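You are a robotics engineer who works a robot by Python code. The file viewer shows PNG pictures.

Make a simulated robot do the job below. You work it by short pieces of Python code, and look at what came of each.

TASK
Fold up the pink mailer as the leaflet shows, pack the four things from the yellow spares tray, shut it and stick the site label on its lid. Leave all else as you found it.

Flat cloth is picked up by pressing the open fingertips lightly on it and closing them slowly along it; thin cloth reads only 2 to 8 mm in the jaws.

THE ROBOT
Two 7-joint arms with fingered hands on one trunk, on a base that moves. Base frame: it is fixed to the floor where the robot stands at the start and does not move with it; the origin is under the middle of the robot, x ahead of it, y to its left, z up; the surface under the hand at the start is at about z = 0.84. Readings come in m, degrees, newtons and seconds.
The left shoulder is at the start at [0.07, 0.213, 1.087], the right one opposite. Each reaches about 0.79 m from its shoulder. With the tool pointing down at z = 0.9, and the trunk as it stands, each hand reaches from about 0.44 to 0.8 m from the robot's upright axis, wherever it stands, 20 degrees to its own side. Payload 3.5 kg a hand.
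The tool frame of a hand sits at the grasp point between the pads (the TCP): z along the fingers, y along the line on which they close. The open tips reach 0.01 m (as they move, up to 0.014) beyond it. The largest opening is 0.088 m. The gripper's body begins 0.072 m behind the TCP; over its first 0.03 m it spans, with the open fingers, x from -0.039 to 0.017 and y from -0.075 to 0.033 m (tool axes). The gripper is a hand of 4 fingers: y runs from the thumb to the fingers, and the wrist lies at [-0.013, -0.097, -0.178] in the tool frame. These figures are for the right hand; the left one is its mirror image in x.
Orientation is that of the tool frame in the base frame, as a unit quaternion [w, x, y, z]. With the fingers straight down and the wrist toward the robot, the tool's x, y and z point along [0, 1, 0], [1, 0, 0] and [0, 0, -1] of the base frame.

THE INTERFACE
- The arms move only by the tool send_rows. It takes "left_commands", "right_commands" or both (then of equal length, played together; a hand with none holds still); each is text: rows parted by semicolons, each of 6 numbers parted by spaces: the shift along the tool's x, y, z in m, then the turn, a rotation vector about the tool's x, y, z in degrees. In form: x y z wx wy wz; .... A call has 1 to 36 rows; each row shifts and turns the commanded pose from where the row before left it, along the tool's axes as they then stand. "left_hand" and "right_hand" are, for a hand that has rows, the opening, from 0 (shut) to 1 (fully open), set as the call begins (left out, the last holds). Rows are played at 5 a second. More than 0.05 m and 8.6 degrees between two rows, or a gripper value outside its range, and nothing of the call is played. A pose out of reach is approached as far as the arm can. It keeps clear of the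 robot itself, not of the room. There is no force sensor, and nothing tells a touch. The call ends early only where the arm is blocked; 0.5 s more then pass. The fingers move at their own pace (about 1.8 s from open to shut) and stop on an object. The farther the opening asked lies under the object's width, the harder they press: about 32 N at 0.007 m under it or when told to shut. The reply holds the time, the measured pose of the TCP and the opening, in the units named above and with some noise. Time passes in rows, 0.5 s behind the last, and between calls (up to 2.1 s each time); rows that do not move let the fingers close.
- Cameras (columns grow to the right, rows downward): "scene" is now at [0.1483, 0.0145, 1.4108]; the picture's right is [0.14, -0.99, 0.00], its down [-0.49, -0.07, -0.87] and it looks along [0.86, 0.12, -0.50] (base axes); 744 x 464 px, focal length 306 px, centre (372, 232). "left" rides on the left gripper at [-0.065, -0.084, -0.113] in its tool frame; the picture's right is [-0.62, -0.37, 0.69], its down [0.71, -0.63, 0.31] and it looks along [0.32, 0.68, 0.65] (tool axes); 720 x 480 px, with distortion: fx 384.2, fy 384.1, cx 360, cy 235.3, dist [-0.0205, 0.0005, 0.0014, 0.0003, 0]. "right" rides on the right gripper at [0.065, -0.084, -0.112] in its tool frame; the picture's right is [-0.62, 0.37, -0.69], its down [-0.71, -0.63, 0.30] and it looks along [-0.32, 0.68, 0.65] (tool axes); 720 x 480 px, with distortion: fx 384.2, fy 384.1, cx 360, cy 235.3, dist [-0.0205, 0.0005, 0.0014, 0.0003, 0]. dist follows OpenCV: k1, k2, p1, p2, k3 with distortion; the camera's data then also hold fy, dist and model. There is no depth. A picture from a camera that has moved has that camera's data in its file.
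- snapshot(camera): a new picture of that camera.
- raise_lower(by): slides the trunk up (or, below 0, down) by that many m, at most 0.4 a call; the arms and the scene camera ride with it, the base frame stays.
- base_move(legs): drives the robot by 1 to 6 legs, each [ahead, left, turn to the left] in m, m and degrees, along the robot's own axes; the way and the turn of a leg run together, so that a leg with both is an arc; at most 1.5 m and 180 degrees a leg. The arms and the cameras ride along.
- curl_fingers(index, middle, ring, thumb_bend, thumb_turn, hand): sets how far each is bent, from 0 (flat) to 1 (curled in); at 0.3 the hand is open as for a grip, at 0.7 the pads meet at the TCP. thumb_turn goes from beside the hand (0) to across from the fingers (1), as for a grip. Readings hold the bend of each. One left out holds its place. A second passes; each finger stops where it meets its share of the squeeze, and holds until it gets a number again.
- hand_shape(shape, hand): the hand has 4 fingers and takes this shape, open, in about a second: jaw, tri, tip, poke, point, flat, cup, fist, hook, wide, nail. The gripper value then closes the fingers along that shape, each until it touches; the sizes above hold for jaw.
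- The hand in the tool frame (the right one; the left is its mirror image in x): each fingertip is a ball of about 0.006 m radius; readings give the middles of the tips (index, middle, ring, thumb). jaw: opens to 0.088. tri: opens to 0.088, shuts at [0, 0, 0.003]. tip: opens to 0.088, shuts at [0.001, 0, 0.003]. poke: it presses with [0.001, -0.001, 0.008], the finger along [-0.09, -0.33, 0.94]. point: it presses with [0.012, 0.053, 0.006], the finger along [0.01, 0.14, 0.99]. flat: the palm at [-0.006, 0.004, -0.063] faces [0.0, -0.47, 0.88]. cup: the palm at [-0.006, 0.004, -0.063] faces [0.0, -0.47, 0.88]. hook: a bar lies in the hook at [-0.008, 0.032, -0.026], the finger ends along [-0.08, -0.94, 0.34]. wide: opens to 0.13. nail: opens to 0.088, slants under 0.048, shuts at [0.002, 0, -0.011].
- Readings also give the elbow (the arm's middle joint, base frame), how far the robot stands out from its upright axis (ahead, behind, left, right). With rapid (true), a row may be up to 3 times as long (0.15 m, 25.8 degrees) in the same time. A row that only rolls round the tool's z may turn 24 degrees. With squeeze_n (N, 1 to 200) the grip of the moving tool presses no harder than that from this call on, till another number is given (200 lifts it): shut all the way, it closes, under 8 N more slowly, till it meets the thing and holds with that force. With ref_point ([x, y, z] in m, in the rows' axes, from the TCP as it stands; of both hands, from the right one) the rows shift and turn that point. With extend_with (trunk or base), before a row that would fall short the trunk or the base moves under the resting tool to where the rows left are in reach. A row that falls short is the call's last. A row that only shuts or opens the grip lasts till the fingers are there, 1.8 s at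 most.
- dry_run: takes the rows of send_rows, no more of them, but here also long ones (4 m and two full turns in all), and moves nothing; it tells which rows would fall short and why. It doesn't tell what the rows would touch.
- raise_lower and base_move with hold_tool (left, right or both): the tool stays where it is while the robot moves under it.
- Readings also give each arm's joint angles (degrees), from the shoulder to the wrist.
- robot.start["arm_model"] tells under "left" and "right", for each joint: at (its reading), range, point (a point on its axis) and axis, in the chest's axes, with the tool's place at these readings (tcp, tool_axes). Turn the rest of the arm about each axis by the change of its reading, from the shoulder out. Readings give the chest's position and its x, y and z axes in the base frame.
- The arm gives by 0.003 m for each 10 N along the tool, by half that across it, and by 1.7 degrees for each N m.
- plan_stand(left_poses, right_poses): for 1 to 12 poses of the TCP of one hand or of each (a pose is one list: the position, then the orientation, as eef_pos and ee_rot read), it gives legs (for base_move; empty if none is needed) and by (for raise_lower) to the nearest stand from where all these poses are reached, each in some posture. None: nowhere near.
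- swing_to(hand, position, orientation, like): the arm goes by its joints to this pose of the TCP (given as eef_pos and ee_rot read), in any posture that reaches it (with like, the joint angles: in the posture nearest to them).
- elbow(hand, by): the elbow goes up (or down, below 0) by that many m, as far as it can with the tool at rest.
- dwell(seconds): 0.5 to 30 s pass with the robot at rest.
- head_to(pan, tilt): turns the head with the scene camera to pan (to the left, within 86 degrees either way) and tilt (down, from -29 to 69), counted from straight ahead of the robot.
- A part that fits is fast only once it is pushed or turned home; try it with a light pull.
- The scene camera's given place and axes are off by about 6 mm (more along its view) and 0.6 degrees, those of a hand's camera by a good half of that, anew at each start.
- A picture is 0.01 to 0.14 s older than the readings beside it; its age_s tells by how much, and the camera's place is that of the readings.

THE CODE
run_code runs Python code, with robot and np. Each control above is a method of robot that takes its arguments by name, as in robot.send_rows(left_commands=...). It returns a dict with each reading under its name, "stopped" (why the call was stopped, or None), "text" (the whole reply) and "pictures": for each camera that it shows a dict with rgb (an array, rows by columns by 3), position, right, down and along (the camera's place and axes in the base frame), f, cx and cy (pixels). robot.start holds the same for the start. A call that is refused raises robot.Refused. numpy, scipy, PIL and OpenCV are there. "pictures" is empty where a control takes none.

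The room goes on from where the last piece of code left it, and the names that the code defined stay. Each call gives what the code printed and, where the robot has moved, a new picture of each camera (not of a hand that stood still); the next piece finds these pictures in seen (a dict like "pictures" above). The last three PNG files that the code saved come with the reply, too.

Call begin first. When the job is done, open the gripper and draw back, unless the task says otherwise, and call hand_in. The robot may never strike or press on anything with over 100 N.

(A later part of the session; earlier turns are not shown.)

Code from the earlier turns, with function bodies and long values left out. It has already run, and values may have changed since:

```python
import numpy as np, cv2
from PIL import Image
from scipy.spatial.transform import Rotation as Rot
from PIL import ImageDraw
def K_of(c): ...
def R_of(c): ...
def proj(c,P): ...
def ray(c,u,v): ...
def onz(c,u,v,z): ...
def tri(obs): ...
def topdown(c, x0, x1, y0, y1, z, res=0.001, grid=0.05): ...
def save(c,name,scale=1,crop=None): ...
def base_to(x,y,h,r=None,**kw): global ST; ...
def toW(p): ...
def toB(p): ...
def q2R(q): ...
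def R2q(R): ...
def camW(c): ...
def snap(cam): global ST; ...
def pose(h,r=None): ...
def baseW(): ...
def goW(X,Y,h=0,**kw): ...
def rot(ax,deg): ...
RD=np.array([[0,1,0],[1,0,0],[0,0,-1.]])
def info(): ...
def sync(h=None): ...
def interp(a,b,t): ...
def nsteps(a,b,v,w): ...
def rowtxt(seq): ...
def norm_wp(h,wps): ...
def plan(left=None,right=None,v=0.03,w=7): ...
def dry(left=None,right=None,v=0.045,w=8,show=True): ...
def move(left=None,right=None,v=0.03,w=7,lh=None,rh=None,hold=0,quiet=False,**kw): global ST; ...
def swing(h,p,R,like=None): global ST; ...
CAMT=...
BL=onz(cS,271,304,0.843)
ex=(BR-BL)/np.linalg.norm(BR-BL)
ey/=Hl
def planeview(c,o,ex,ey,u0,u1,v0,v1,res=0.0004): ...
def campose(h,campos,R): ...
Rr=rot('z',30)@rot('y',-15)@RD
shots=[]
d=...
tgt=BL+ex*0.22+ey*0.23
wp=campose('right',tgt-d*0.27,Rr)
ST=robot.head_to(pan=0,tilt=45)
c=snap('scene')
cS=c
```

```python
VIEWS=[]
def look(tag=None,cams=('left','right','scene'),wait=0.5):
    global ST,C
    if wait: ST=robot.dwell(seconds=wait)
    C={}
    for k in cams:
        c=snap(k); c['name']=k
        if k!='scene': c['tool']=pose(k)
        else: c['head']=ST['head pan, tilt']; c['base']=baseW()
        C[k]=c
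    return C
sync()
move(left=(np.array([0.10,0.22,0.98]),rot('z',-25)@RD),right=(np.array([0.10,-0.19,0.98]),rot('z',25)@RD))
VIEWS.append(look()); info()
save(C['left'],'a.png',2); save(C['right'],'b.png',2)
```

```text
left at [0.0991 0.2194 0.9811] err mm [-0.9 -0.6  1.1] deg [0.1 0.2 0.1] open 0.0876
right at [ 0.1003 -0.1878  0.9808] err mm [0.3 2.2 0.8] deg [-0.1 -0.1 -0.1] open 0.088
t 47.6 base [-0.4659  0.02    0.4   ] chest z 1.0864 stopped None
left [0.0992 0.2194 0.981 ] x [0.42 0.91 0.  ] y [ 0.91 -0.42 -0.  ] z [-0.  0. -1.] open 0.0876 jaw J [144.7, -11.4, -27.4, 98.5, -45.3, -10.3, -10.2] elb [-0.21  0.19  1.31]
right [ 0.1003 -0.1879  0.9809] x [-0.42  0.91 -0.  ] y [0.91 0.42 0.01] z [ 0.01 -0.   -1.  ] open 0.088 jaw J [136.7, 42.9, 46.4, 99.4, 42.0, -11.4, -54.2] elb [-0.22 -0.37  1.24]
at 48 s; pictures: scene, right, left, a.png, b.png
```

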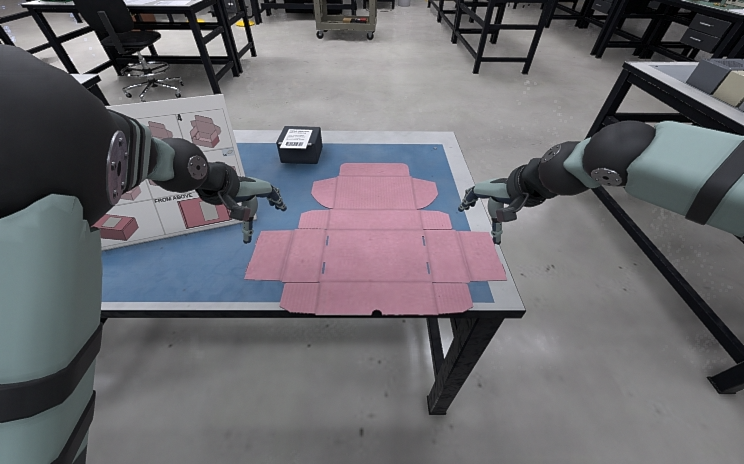

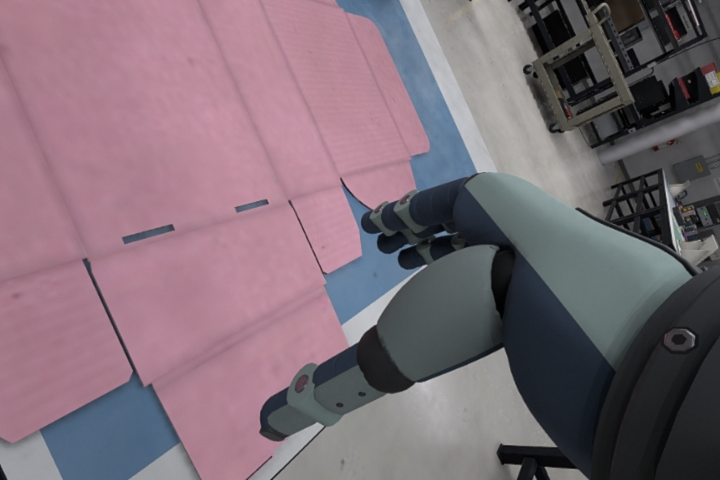

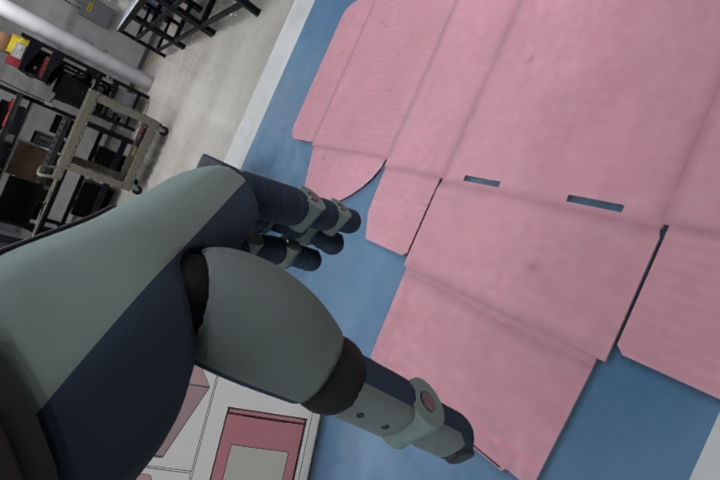

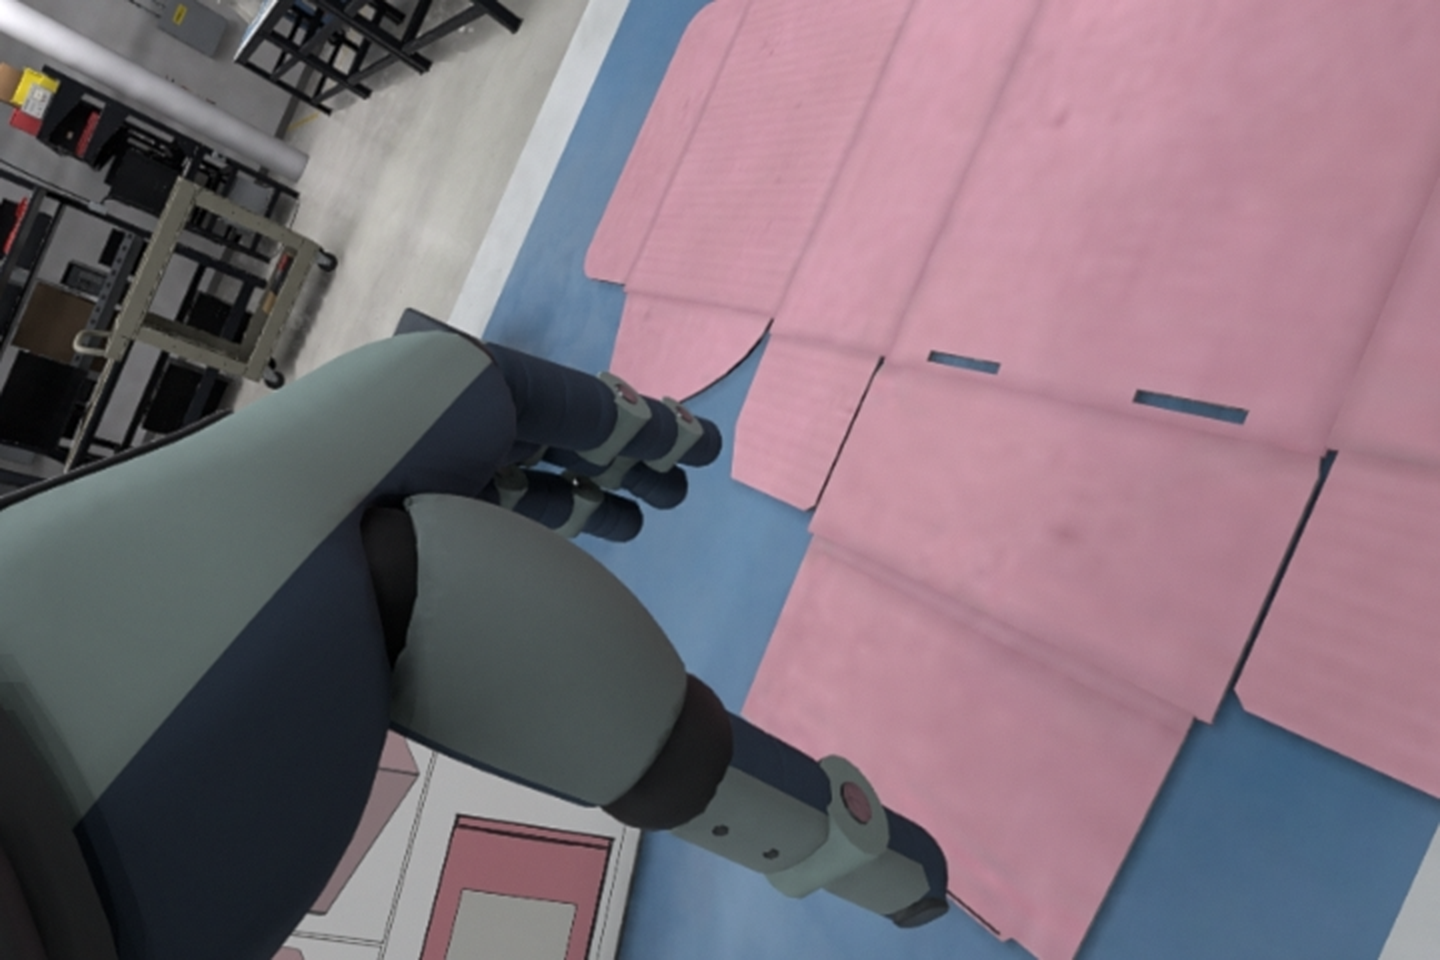

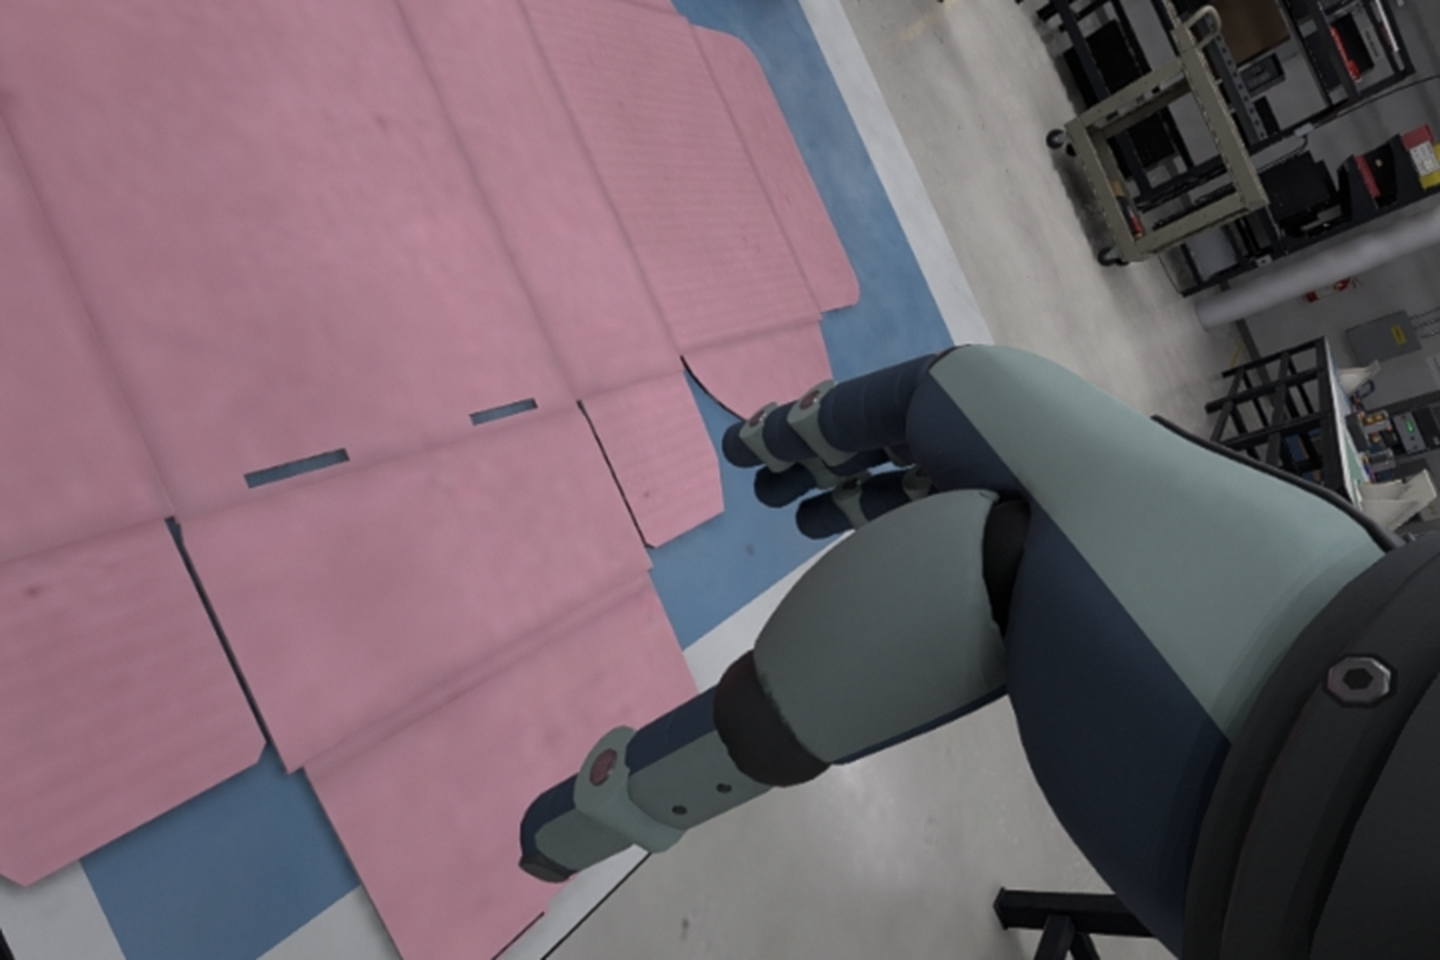

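```python
def mir(p,R):
    M=np.diag([1,-1,1.]); return (np.array([p[0],0.03-p[1],p[2]]), M@R@np.diag([-1,1,1.]))
P=[(np.array([0.06,-0.14,1.03]),rot('z',10)@rot('y',15)@RD),
   (np.array([0.16,-0.13,1.0]),rot('z',55)@rot('y',10)@RD),
   (np.array([0.24,-0.14,0.98]),rot('z',20)@rot('y',5)@RD),
   (np.array([0.05,-0.12,0.96]),rot('z',-10)@rot('y',10)@RD)]
for p in P:
    r=dry(left=mir(*p),right=p,show=False); print(r['text'].split('\n')[0][:200])
    if 'every row' not in r['text']: continue
    move(left=mir(*p),right=p); VIEWS.append(look())
ims=[np.hstack([v['left']['rgb'],v['right']['rgb']]) for v in VIEWS[1:]]
Image.fromarray(np.vstack(ims[:2])).save('a.png'); Image.fromarray(np.vstack(ims[2:])).save('b.png')
```

```text
every row is in reach
left at [0.0589 0.1689 1.0297] err mm [-1.1 -1.1 -0.3] deg [ 0.2 -0.3 -0.4] open 0.0876
right at [ 0.0604 -0.14    1.0308] err mm [0.4 0.  0.8] deg [ 0.2 -0.  -0. ] open 0.088
every row is in reach
left at [0.1586 0.1592 1.0016] err mm [-1.4 -0.8  1.6] deg [-0.1 -0.2  0. ] open 0.0876
right at [ 0.1606 -0.1304  1.0006] err mm [ 0.6 -0.4  0.6] deg [-0.3  0.   0.2] open 0.088
every row is in reach
left at [0.2392 0.1694 0.98  ] err mm [-0.8 -0.6  0. ] deg [-0.   0.2 -0.2] open 0.0876
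right at [ 0.2396 -0.1399  0.9794] err mm [-0.4  0.1 -0.6] deg [-0.1 -0.2  0. ] open 0.088
every row is in reach
left at [0.0484 0.1515 0.963 ] err mm [-1.6  1.5  3. ] deg [ 0.  -0.2  0. ] open 0.0876
right at [ 0.0498 -0.121   0.9605] err mm [-0.2 -1.   0.5] deg [ 0.1 -0.  -0.1] open 0.088
at 58 s; pictures: scene, right, left, a.png, b.png
```

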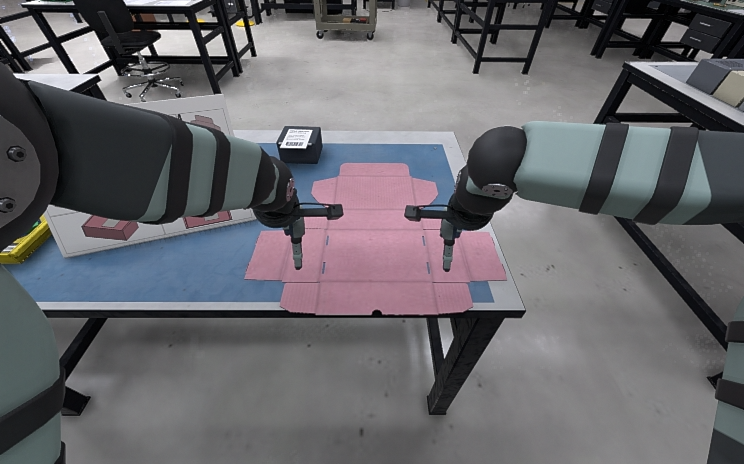

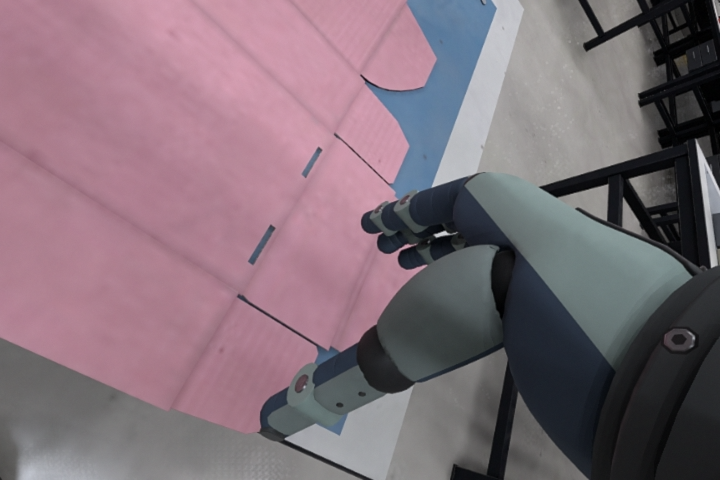

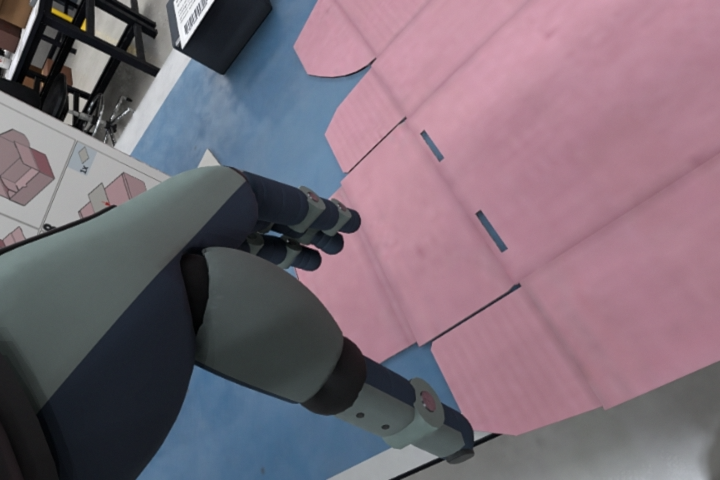

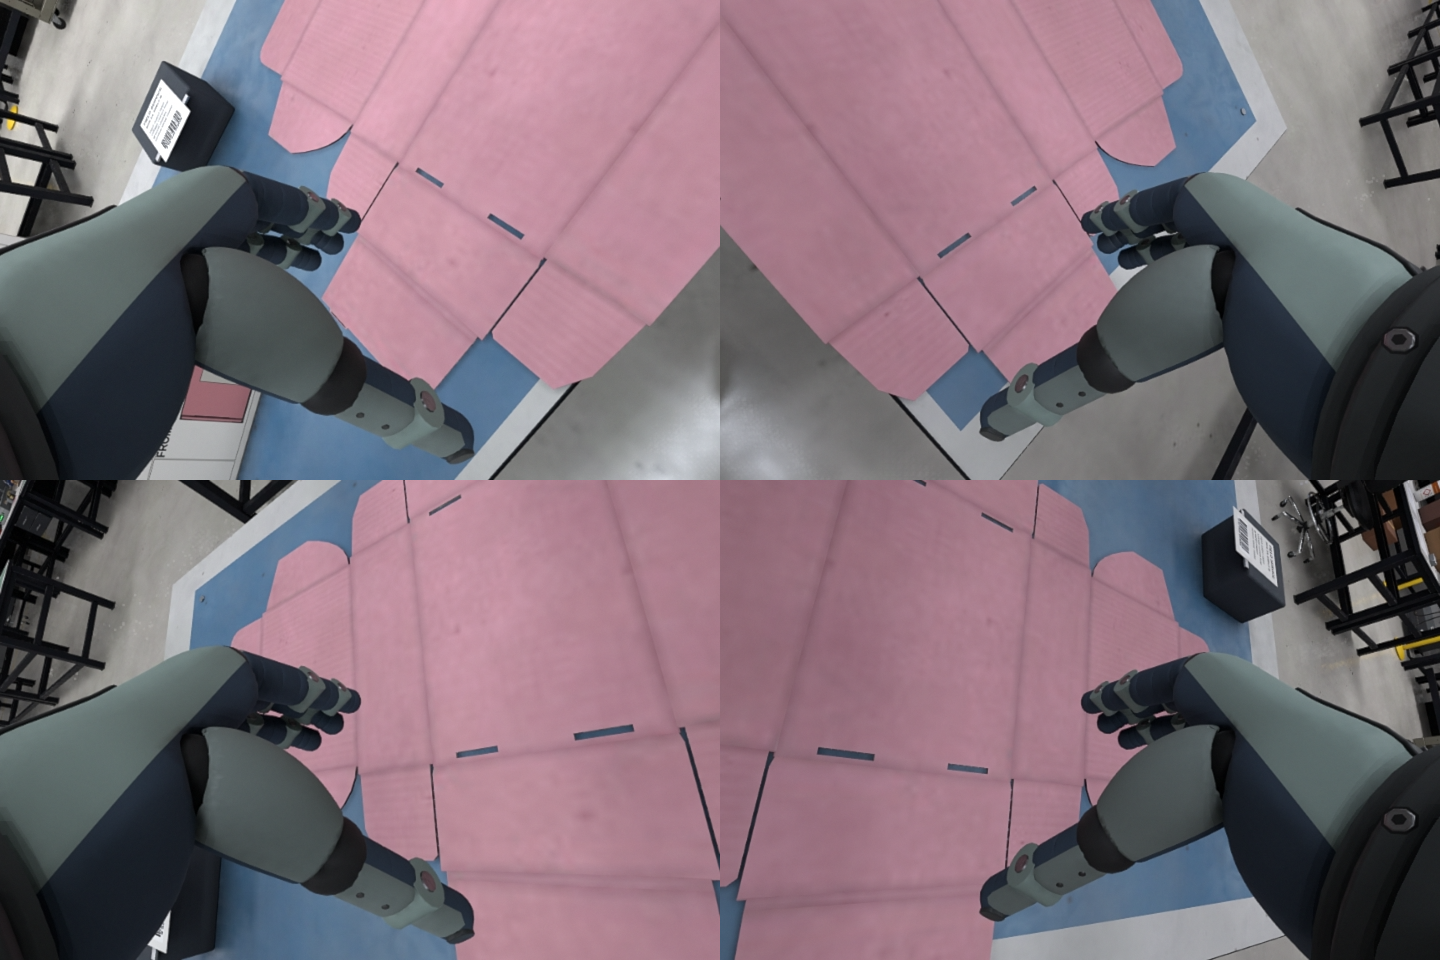

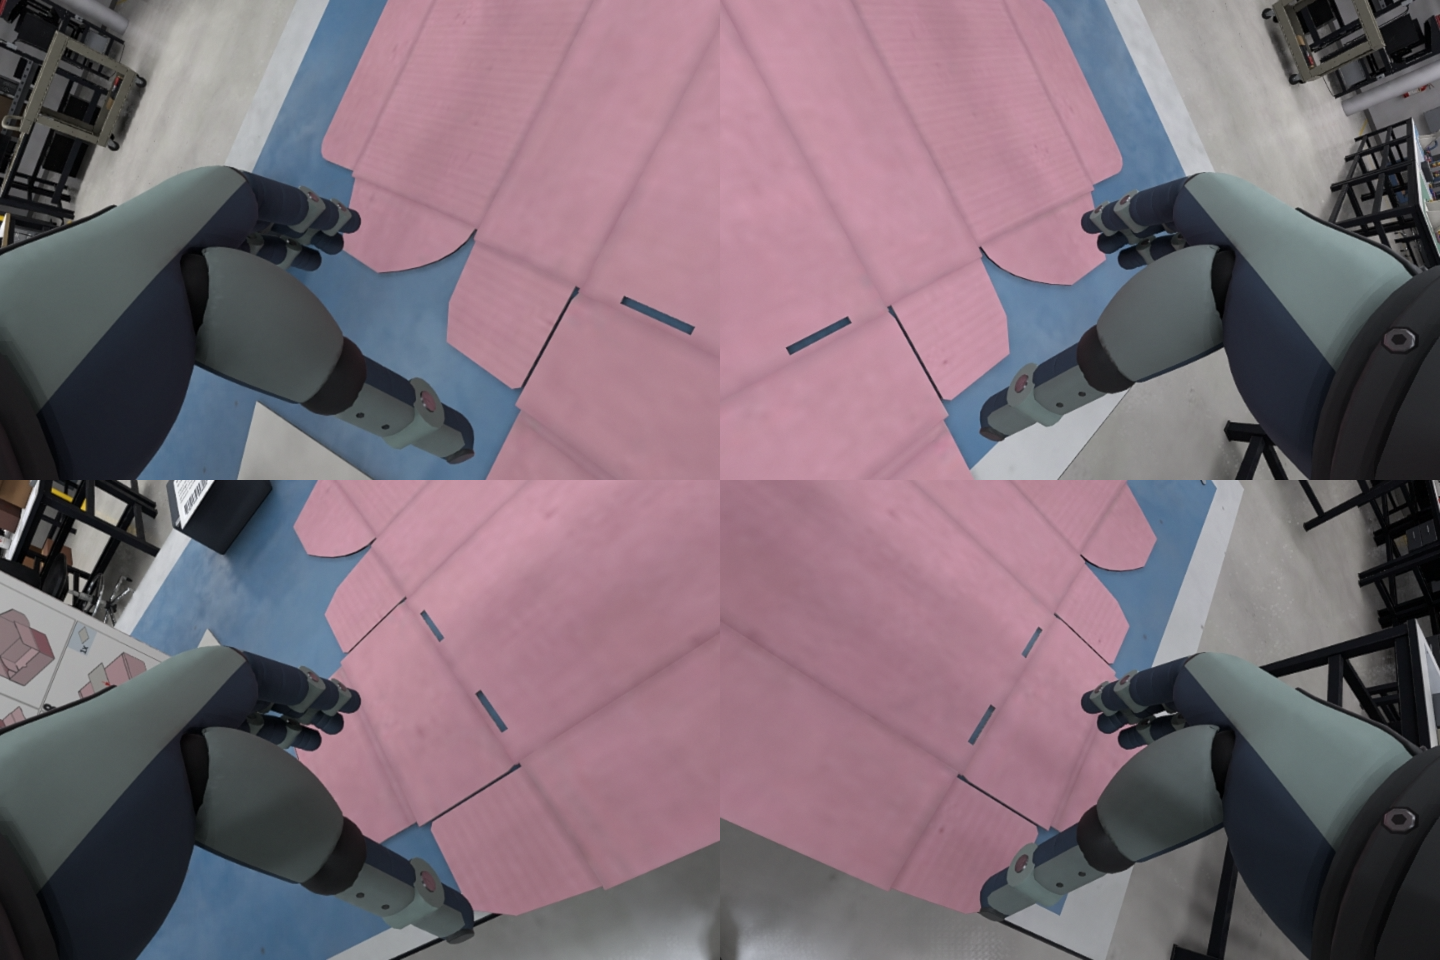

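```python
from scipy.optimize import least_squares
def pink(rgb):
    a=rgb.astype(np.float32); return (a[...,0]-a[...,1])/(a.sum(-1)+30)*3
# hand masks (pixels that stay the same)
HM={}
for k in('left','right'):
    poly={'right':[(250,445),(255,400),(300,360),(355,335),(385,295),(392,265),(355,230),(360,205),(470,165),(520,170),(720,265),(720,480),(585,480),(510,390),(500,360),(410,395),(330,432),(280,448)],
          'left':[(480,465),(478,420),(430,372),(365,350),(330,290),(325,265),(365,232),(362,205),(250,163),(200,163),(0,245),(0,480),(150,480),(200,380),(300,412),(385,450),(445,470)]}[k]
    m=np.zeros((480,720),np.uint8); cv2.fillPoly(m,[np.array(poly,np.int32)],1); HM[k]=cv2.dilate(m,np.ones((9,9),np.uint8))
def patch(c,P,half,res=0.0004):
    n=int(round(half/res)); g=np.arange(-n,n+1)*res
    X,Y=np.meshgrid(P[0]+g,P[1]+g,indexing='ij')
    u=proj(c,np.stack([X.ravel(),Y.ravel(),np.full(X.size,P[2])],1)).astype(np.float32)
    ux,uy=u[:,0].reshape(X.shape),u[:,1].reshape(X.shape)
    h,w=c['rgb'].shape[:2]
    bad=(ux<1)|(uy<1)|(ux>w-2)|(uy>h-2)
    if c['name'] in HM: bad|=cv2.remap(HM[c['name']],ux,uy,cv2.INTER_NEAREST)>0
    return cv2.remap(pink(c['rgb']),ux,uy,cv2.INTER_LINEAR),bad
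cS['name']='scene'
cams=[v[k] for v in VIEWS for k in('left','right')]+[cS]
F=[(0.102,0.132),(0.187,0.134),(0.102,-0.103),(0.187,-0.102),(0.064,0.14),(0.064,-0.107),(0.227,0.14),(0.227,-0.105),(0.305,0.135),(0.305,-0.1),(0.066,0.215),(0.066,-0.185),(0.226,0.216),(0.226,-0.183),(0.453,0.132),(0.453,-0.092),(0.43,0.2),(0.428,-0.163),(0.525,0.12),(0.525,-0.08),(0.285,0.214),(0.285,-0.178),(0.07,0.3),(0.22,0.303),(0.07,-0.27),(0.218,-0.267),(0.002,0.21),(0.002,-0.18)]
obs=[]
for j,f in enumerate(F):
    P=np.array([*f,0.842])
    good=[]
    for i,c in enumerate(cams):
        a,b=patch(c,P,0.02)
        if not b.any(): good.append((np.linalg.norm(c['position']-P),i))
    if len(good)<2: continue
    good.sort(); ref=patch(cams[good[0][1]],P,0.02)[0]
    for _,i in good:
        a,b=patch(cams[i],P,0.034)
        m=cv2.matchTemplate(a,ref,cv2.TM_CCOEFF_NORMED); y,x=np.unravel_index(m.argmax(),m.shape)
        if m.max()<0.75 or min(x,y)==0 or max(x,y)==m.shape[0]-1: continue
        dy=0.5*(m[y-1,x]-m[y+1,x])/(m[y-1,x]-2*m[y,x]+m[y+1,x]); dx=0.5*(m[y,x-1]-m[y,x+1])/(m[y,x-1]-2*m[y,x]+m[y,x+1])
        n=(m.shape[0]-1)/2; Q=P+np.array([y+dy-n,x+dx-n,0])*0.0004
        obs.append((j,i,proj(cams[i],Q)[0]))
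print(len(obs))
CAL={k:np.zeros(6) for k in('left','right','scene')}
def corr(c,x=None):
    x=CAL[c['name']] if x is None else x
    R=R_of(c); d=dict(c); d['position']=c['position']+R.T@x[:3]
    R2=Rot.from_rotvec(x[3:]).as_matrix()@R; d['right'],d['down'],d['along']=R2; return d
js=sorted({o[0] for o in obs}); names=['left','right','scene']
def resid(x):
    cc=[corr(c,x[6*names.index(c['name']):][:6]) for c in cams]; Pp=x[18:].reshape(-1,3)
    r=[proj(cc[i],Pp[js.index(j)])[0]-u for j,i,u in obs]
    pr=x[:18]/np.array(([0.003]*3+[0.005]*3)*2+[0.006]*3+[0.01]*3)*0.7
    return np.concatenate([np.ravel(r),pr,(Pp[:,2]-0.842)/0.05])
x0=np.concatenate([np.zeros(18),np.ravel([[*F[j],0.842] for j in js])])
so=least_squares(resid,x0,loss='soft_l1',f_scale=0.7,x_scale=0.002)
print(np.sqrt(np.mean(so.fun[:2*len(obs)]**2)),np.median(np.abs(so.fun[:2*len(obs)])))
for n,k in enumerate(names): print(k,so.x[6*n:6*n+3]*1000,np.degrees(so.x[6*n+3:6*n+6]))
for n,j in enumerate(js): print(F[j],so.x[18+3*n:21+3*n],sum(o[0]==j for o in obs))
```

```text
76
0.3962151347004854 0.1562300359811104
left [-0.9592  0.3169  3.1966] [-0.0242  0.4047  0.0635]
right [  3.3609   1.1376 -10.3511] [-0.1406 -0.2242  0.3169]
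scene [4.4034 0.727  1.3248] [ 0.0168 -0.4464  0.3249]
(0.102, 0.132) [0.1036 0.1346 0.8437] 4
(0.187, 0.134) [0.1908 0.1356 0.8444] 7
(0.102, -0.103) [ 0.1011 -0.104   0.8449] 5
(0.187, -0.102) [ 0.1834 -0.1045  0.8456] 7
(0.064, 0.14) [0.0656 0.1424 0.8446] 3
(0.064, -0.107) [ 0.0621 -0.1084  0.8445] 4
(0.227, 0.14) [0.231  0.1415 0.842 ] 1
(0.227, -0.105) [ 0.2247 -0.1073  0.8445] 2
(0.305, 0.135) [0.3087 0.1378 0.8439] 5
(0.305, -0.1) [ 0.3036 -0.1035  0.8461] 6
(0.066, 0.215) [0.0693 0.2158 0.8453] 2
(0.066, -0.185) [ 0.0631 -0.1885  0.8432] 3
(0.226, 0.216) [0.2305 0.2175 0.842 ] 1
(0.226, -0.183) [ 0.2304 -0.1861  0.8416] 2
(0.453, 0.132) [0.4547 0.1342 0.8458] 3
(0.453, -0.092) [ 0.4605 -0.0908  0.8446] 3
(0.43, 0.2) [0.427  0.2025 0.846 ] 2
(0.428, -0.163) [ 0.4316 -0.1632  0.849 ] 3
(0.525, 0.12) [0.5281 0.1227 0.8449] 2
(0.525, -0.08) [ 0.5274 -0.0806  0.8473] 4
(0.285, 0.214) [0.2879 0.218  0.842 ] 1
(0.285, -0.178) [ 0.2866 -0.1789  0.8482] 3
(0.002, 0.21) [0.006 0.212 0.842] 1
(0.002, -0.18) [-0.0004 -0.1842  0.8435] 2
at 58 s; pictures: none, as the robot has not moved
```

```python
for n,k in enumerate(names): CAL[k]=so.x[6*n:6*n+6].copy()
def tipsW(h,r=None):
    r=r or ST; p,R=pose(h,r); return p+np.array(r[h+'_fingertips'])@R.T
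ims=[]
for k in('left','right'):
    c=corr(C[k]); im=Image.fromarray(c['rgb']).resize((2160,1440),Image.LANCZOS); d=ImageDraw.Draw(im)
    for cc,col in((c,'lime'),(C[k],'red')):
        for t in tipsW(k):
            u=(proj(cc,t)[0]+0.5)*3; rr=0.006/np.linalg.norm(t-cc['position'])*384*3; d.ellipse([u[0]-rr,u[1]-rr,u[0]+rr,u[1]+rr],outline=col)
    ims.append(im.crop((720,540,1480,1440)))
o=Image.new('RGB',(1520,900)); o.paste(ims[0],(0,0)); o.paste(ims[1],(760,0)); o.save('a.png')
def mosaic(cs,x0,x1,y0,y1,z,res):
    xs=np.arange(x1,x0,-res); ys=np.arange(y1,y0,-res); X,Y=np.meshgrid(xs,ys,indexing='ij')
    P=np.stack([X.ravel(),Y.ravel(),np.full(X.size,z)],1); acc=np.zeros(X.shape+(3,)); ws=np.zeros(X.shape)+1e-12
    for c in cs:
        u=proj(c,P).astype(np.float32); ux,uy=u[:,0].reshape(X.shape),u[:,1].reshape(X.shape); h,w=c['rgb'].shape[:2]
        bad=(ux<1)|(uy<1)|(ux>w-2)|(uy>h-2)
        if c['name'] in HM: bad|=cv2.remap(HM[c['name']],ux,uy,cv2.INTER_NEAREST)>0
        wt=(~bad)*(0.3/np.linalg.norm(P-c['position'],axis=1).reshape(X.shape))**8
        acc+=cv2.remap(c['rgb'],ux,uy,cv2.INTER_CUBIC)*wt[...,None]; ws+=wt
    im=Image.fromarray((acc/ws[...,None]).clip(0,255).astype(np.uint8)); d=ImageDraw.Draw(im,'RGBA')
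    for x in np.arange(np.ceil(x0/0.05)*0.05,x1,0.05):
        r=(x1-x)/res; d.line([(0,r),(im.width,r)],fill=(255,255,0,70)); d.text((2,r),'%.2f'%x,fill='yellow')
    for y in np.arange(np.ceil(y0/0.05)*0.05,y1,0.05):
        r=(y1-y)/res; d.line([(r,0),(r,im.height)],fill=(255,255,0,70)); d.text((r,2),'%.2f'%y,fill='yellow')
    return im
mosaic([corr(c) for c in cams],-0.05,0.55,-0.3,0.35,0.8448,0.0005).save('b.png')
```

```text
at 58 s; pictures: a.png, b.png
```

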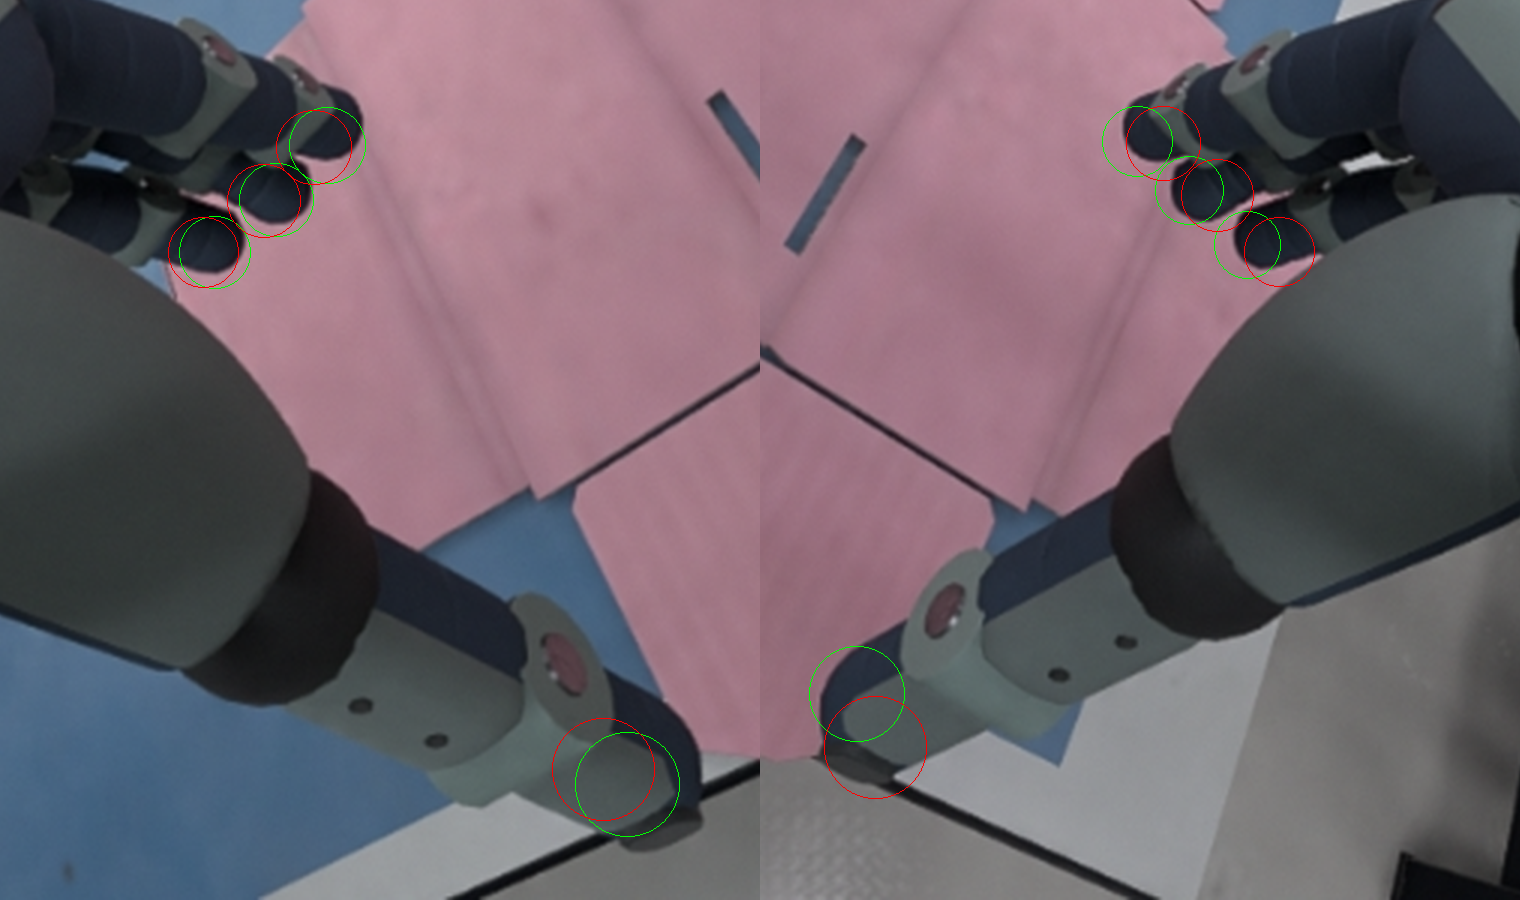

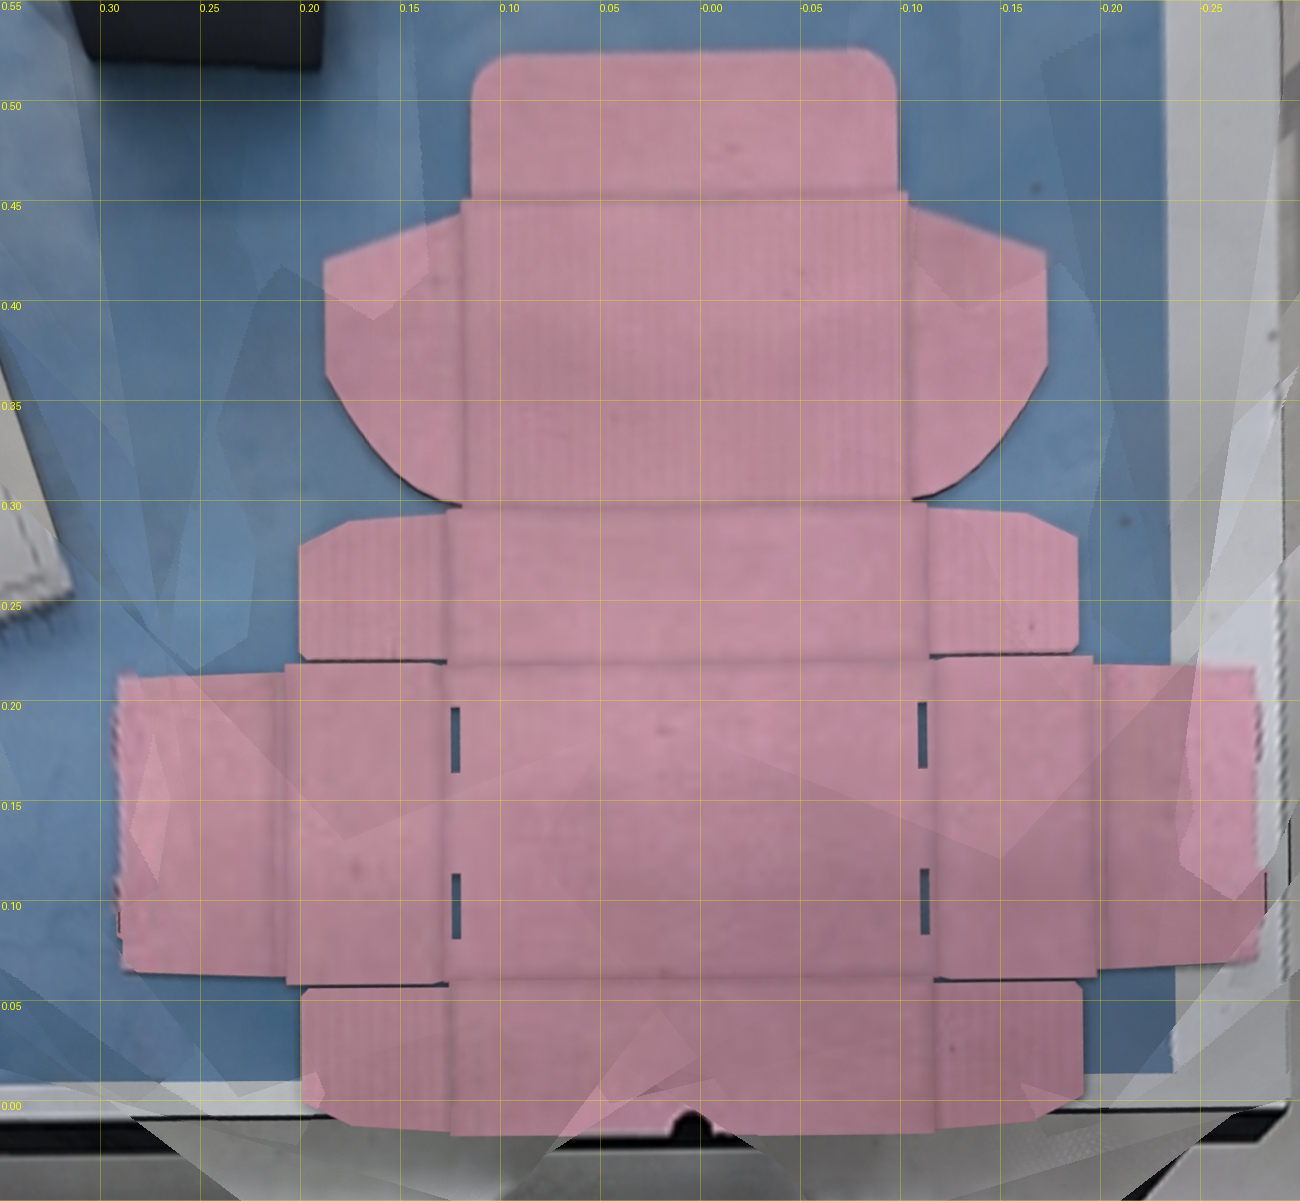

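```python
def look(cams=('left','right','scene'),wait=0.5):
    global ST,C
    if wait: ST=robot.dwell(seconds=wait)
    C={}
    for k in cams:
        c=snap(k); c['name']=k; c=corr(c)
        C[k]=c
    return C
def shape(h,s):
    global ST; ST=robot.hand_shape(shape=s,hand=h)
def ori(yaw=0,pitch=0,roll=0,tw=0):
    # yaw about z; pitch>0 lifts the fingertips forward; roll about the heading axis; tw about tool z
    return rot('z',yaw)@rot('x',roll)@rot('y',-pitch)@RD@rot('z',tw)
Rr=ori(50); pr=np.array([0.16,-0.02,1.0])
Rl=ori(-40,45); ctr=pr+Rr@np.array([0,-0.02,-0.06])
dcam=Rl@np.array([-0.07,0.66,0.87]); dcam/=np.linalg.norm(dcam)
wl=campose('left',ctr-dcam*0.27,Rl); print(wl[0])
dry(left=wl,right=(pr,Rr))
```

```text
[0.1022 0.1098 1.0761]
every row is in reach
left fingertips at the last pose, as now bent (base frame): [[0.785, 0.415, 1.11], [0.793, 0.404, 1.11], [0.804, 0.395, 1.112], [0.841, 0.459, 1.041]]
right fingertips at the last pose, as now bent (base frame): [[0.715, 0.363, 0.999], [0.706, 0.353, 0.998], [0.695, 0.343, 1.001], [0.645, 0.433, 1.0]]
at 58 s; pictures: scene
```

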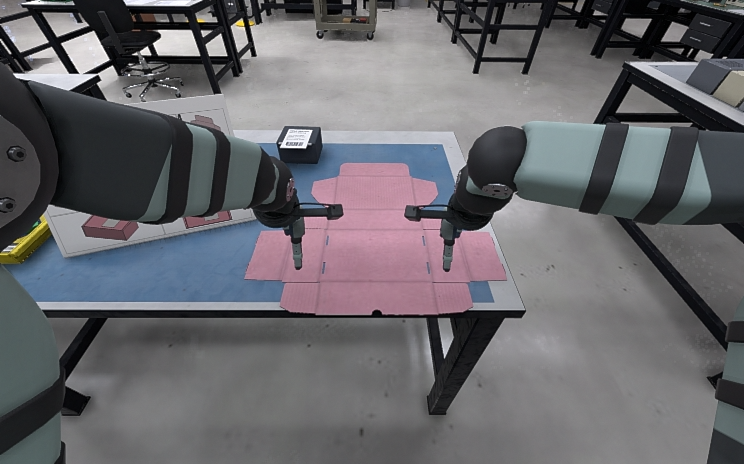

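```python
move(left=wl,right=(pr,Rr))
def sideview(c,h='right'):
    p,R=pose(h)
    im=planeview(c,p,R[:,1],-R[:,2],-0.12,0.12,-0.03,0.17,res=0.0005); d=ImageDraw.Draw(im,'RGBA')
    for u in np.arange(-0.12,0.12,0.02): x=(u+0.12)/0.0005; d.line([(x,0),(x,400)],fill=(255,255,0,60)); d.text((x,0),'%d'%round(u*1000),fill='yellow')
    for v in np.arange(-0.02,0.17,0.02): y=(0.17-v)/0.0005; d.line([(0,y),(480,y)],fill=(255,255,0,60)); d.text((0,y),'%d'%round(-v*1000),fill='yellow')
    return im
def grid(ims,n):
    w,h=ims[0].size; o=Image.new('RGB',(w*n,h*((len(ims)+n-1)//n)))
    for i,im in enumerate(ims): o.paste(im,((i%n)*w,(i//n)*h))
    return o
ims=[]
for s,g in [('jaw',1),('jaw',0),('nail',0.4),('nail',0),('poke',None),('point',None),('flat',None),('hook',None),('wide',None)]:
    if ST['right_shape']!=s: shape('right',s)
    if g is not None: move(right=(None,None),rh=g,quiet=True)
    look(('left',)); im=sideview(C['left']); ImageDraw.Draw(im).text((200,20),s+str(g),fill='red'); ims.append(im)
    print(s,g,ST['right_bend'],ST['right_fingertips'])
grid(ims,3).save('a.png')
```

```text
left at [0.1007 0.1104 1.0773] err mm [-1.5  0.6  1.2] deg [-0.   0.  -0.1] open 0.0876
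right at [ 0.1578 -0.0182  1.001 ] err mm [-2.2  1.8  1. ] deg [-0.2 -0.1  0. ] open 0.088
jaw 1 [0.3, 0.3, 0.3, 0.3, 0.97] [[0.0048, 0.0485, 0.0027], [-0.0088, 0.0503, 0.0025], [-0.0233, 0.0503, 0.0], [0.0007, -0.0499, 0.0008]]
jaw 0 [0.72, 0.72, 0.71, 0.75, 1.0] [[0.0048, -0.002, 0.0024], [-0.0093, 0.001, 0.0021], [-0.0234, 0.0025, 0.0004], [-0.0018, 0.0013, 0.0003]]
nail 0.4 [0.63, 0.93, 0.95, 0.42, 1.0] [[0.0009, 0.0233, -0.0106], [-0.0079, -0.004, -0.0397], [-0.0206, -0.0059, -0.0468], [0.0018, -0.0245, -0.0115]]
nail 0 [0.77, 0.97, 0.98, 0.55, 1.0] [[0.0042, 0.0028, -0.0113], [-0.007, -0.0027, -0.044], [-0.0211, -0.0057, -0.0499], [0.0006, -0.0051, -0.012]]
poke None [0.71, 0.93, 0.95, 1.0, 1.0] [[0.0014, 0.0006, 0.0024], [-0.008, -0.0029, -0.039], [-0.0212, -0.0063, -0.0465], [0.0052, -0.0019, -0.0333]]
point None [0.29, 1.0, 1.0, 0.98, 0.87] [[0.0117, 0.053, -0.0003], [-0.0081, -0.0059, -0.0483], [-0.0215, -0.0082, -0.052], [0.0145, 0.0264, -0.0236]]
flat None [0.0, 0.01, 0.0, 0.32, 0.01] [[0.0107, 0.0813, -0.0216], [-0.0092, 0.089, -0.0169], [-0.0282, 0.0819, -0.0205], [0.0339, 0.0474, -0.0393]]
hook None [0.59, 0.52, 0.58, 0.74, 0.13] [[0.0071, 0.0283, -0.014], [-0.0089, 0.03, -0.0075], [-0.0235, 0.0255, -0.0129], [0.0424, 0.041, -0.0348]]
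wide None [0.13, 0.15, 0.12, 0.0, 1.0] [[0.0048, 0.0695, -0.0133], [-0.0087, 0.0715, -0.011], [-0.0233, 0.0713, -0.0133], [-0.0005, -0.0713, -0.0124]]
at 83 s; pictures: scene, right, left, a.png
```

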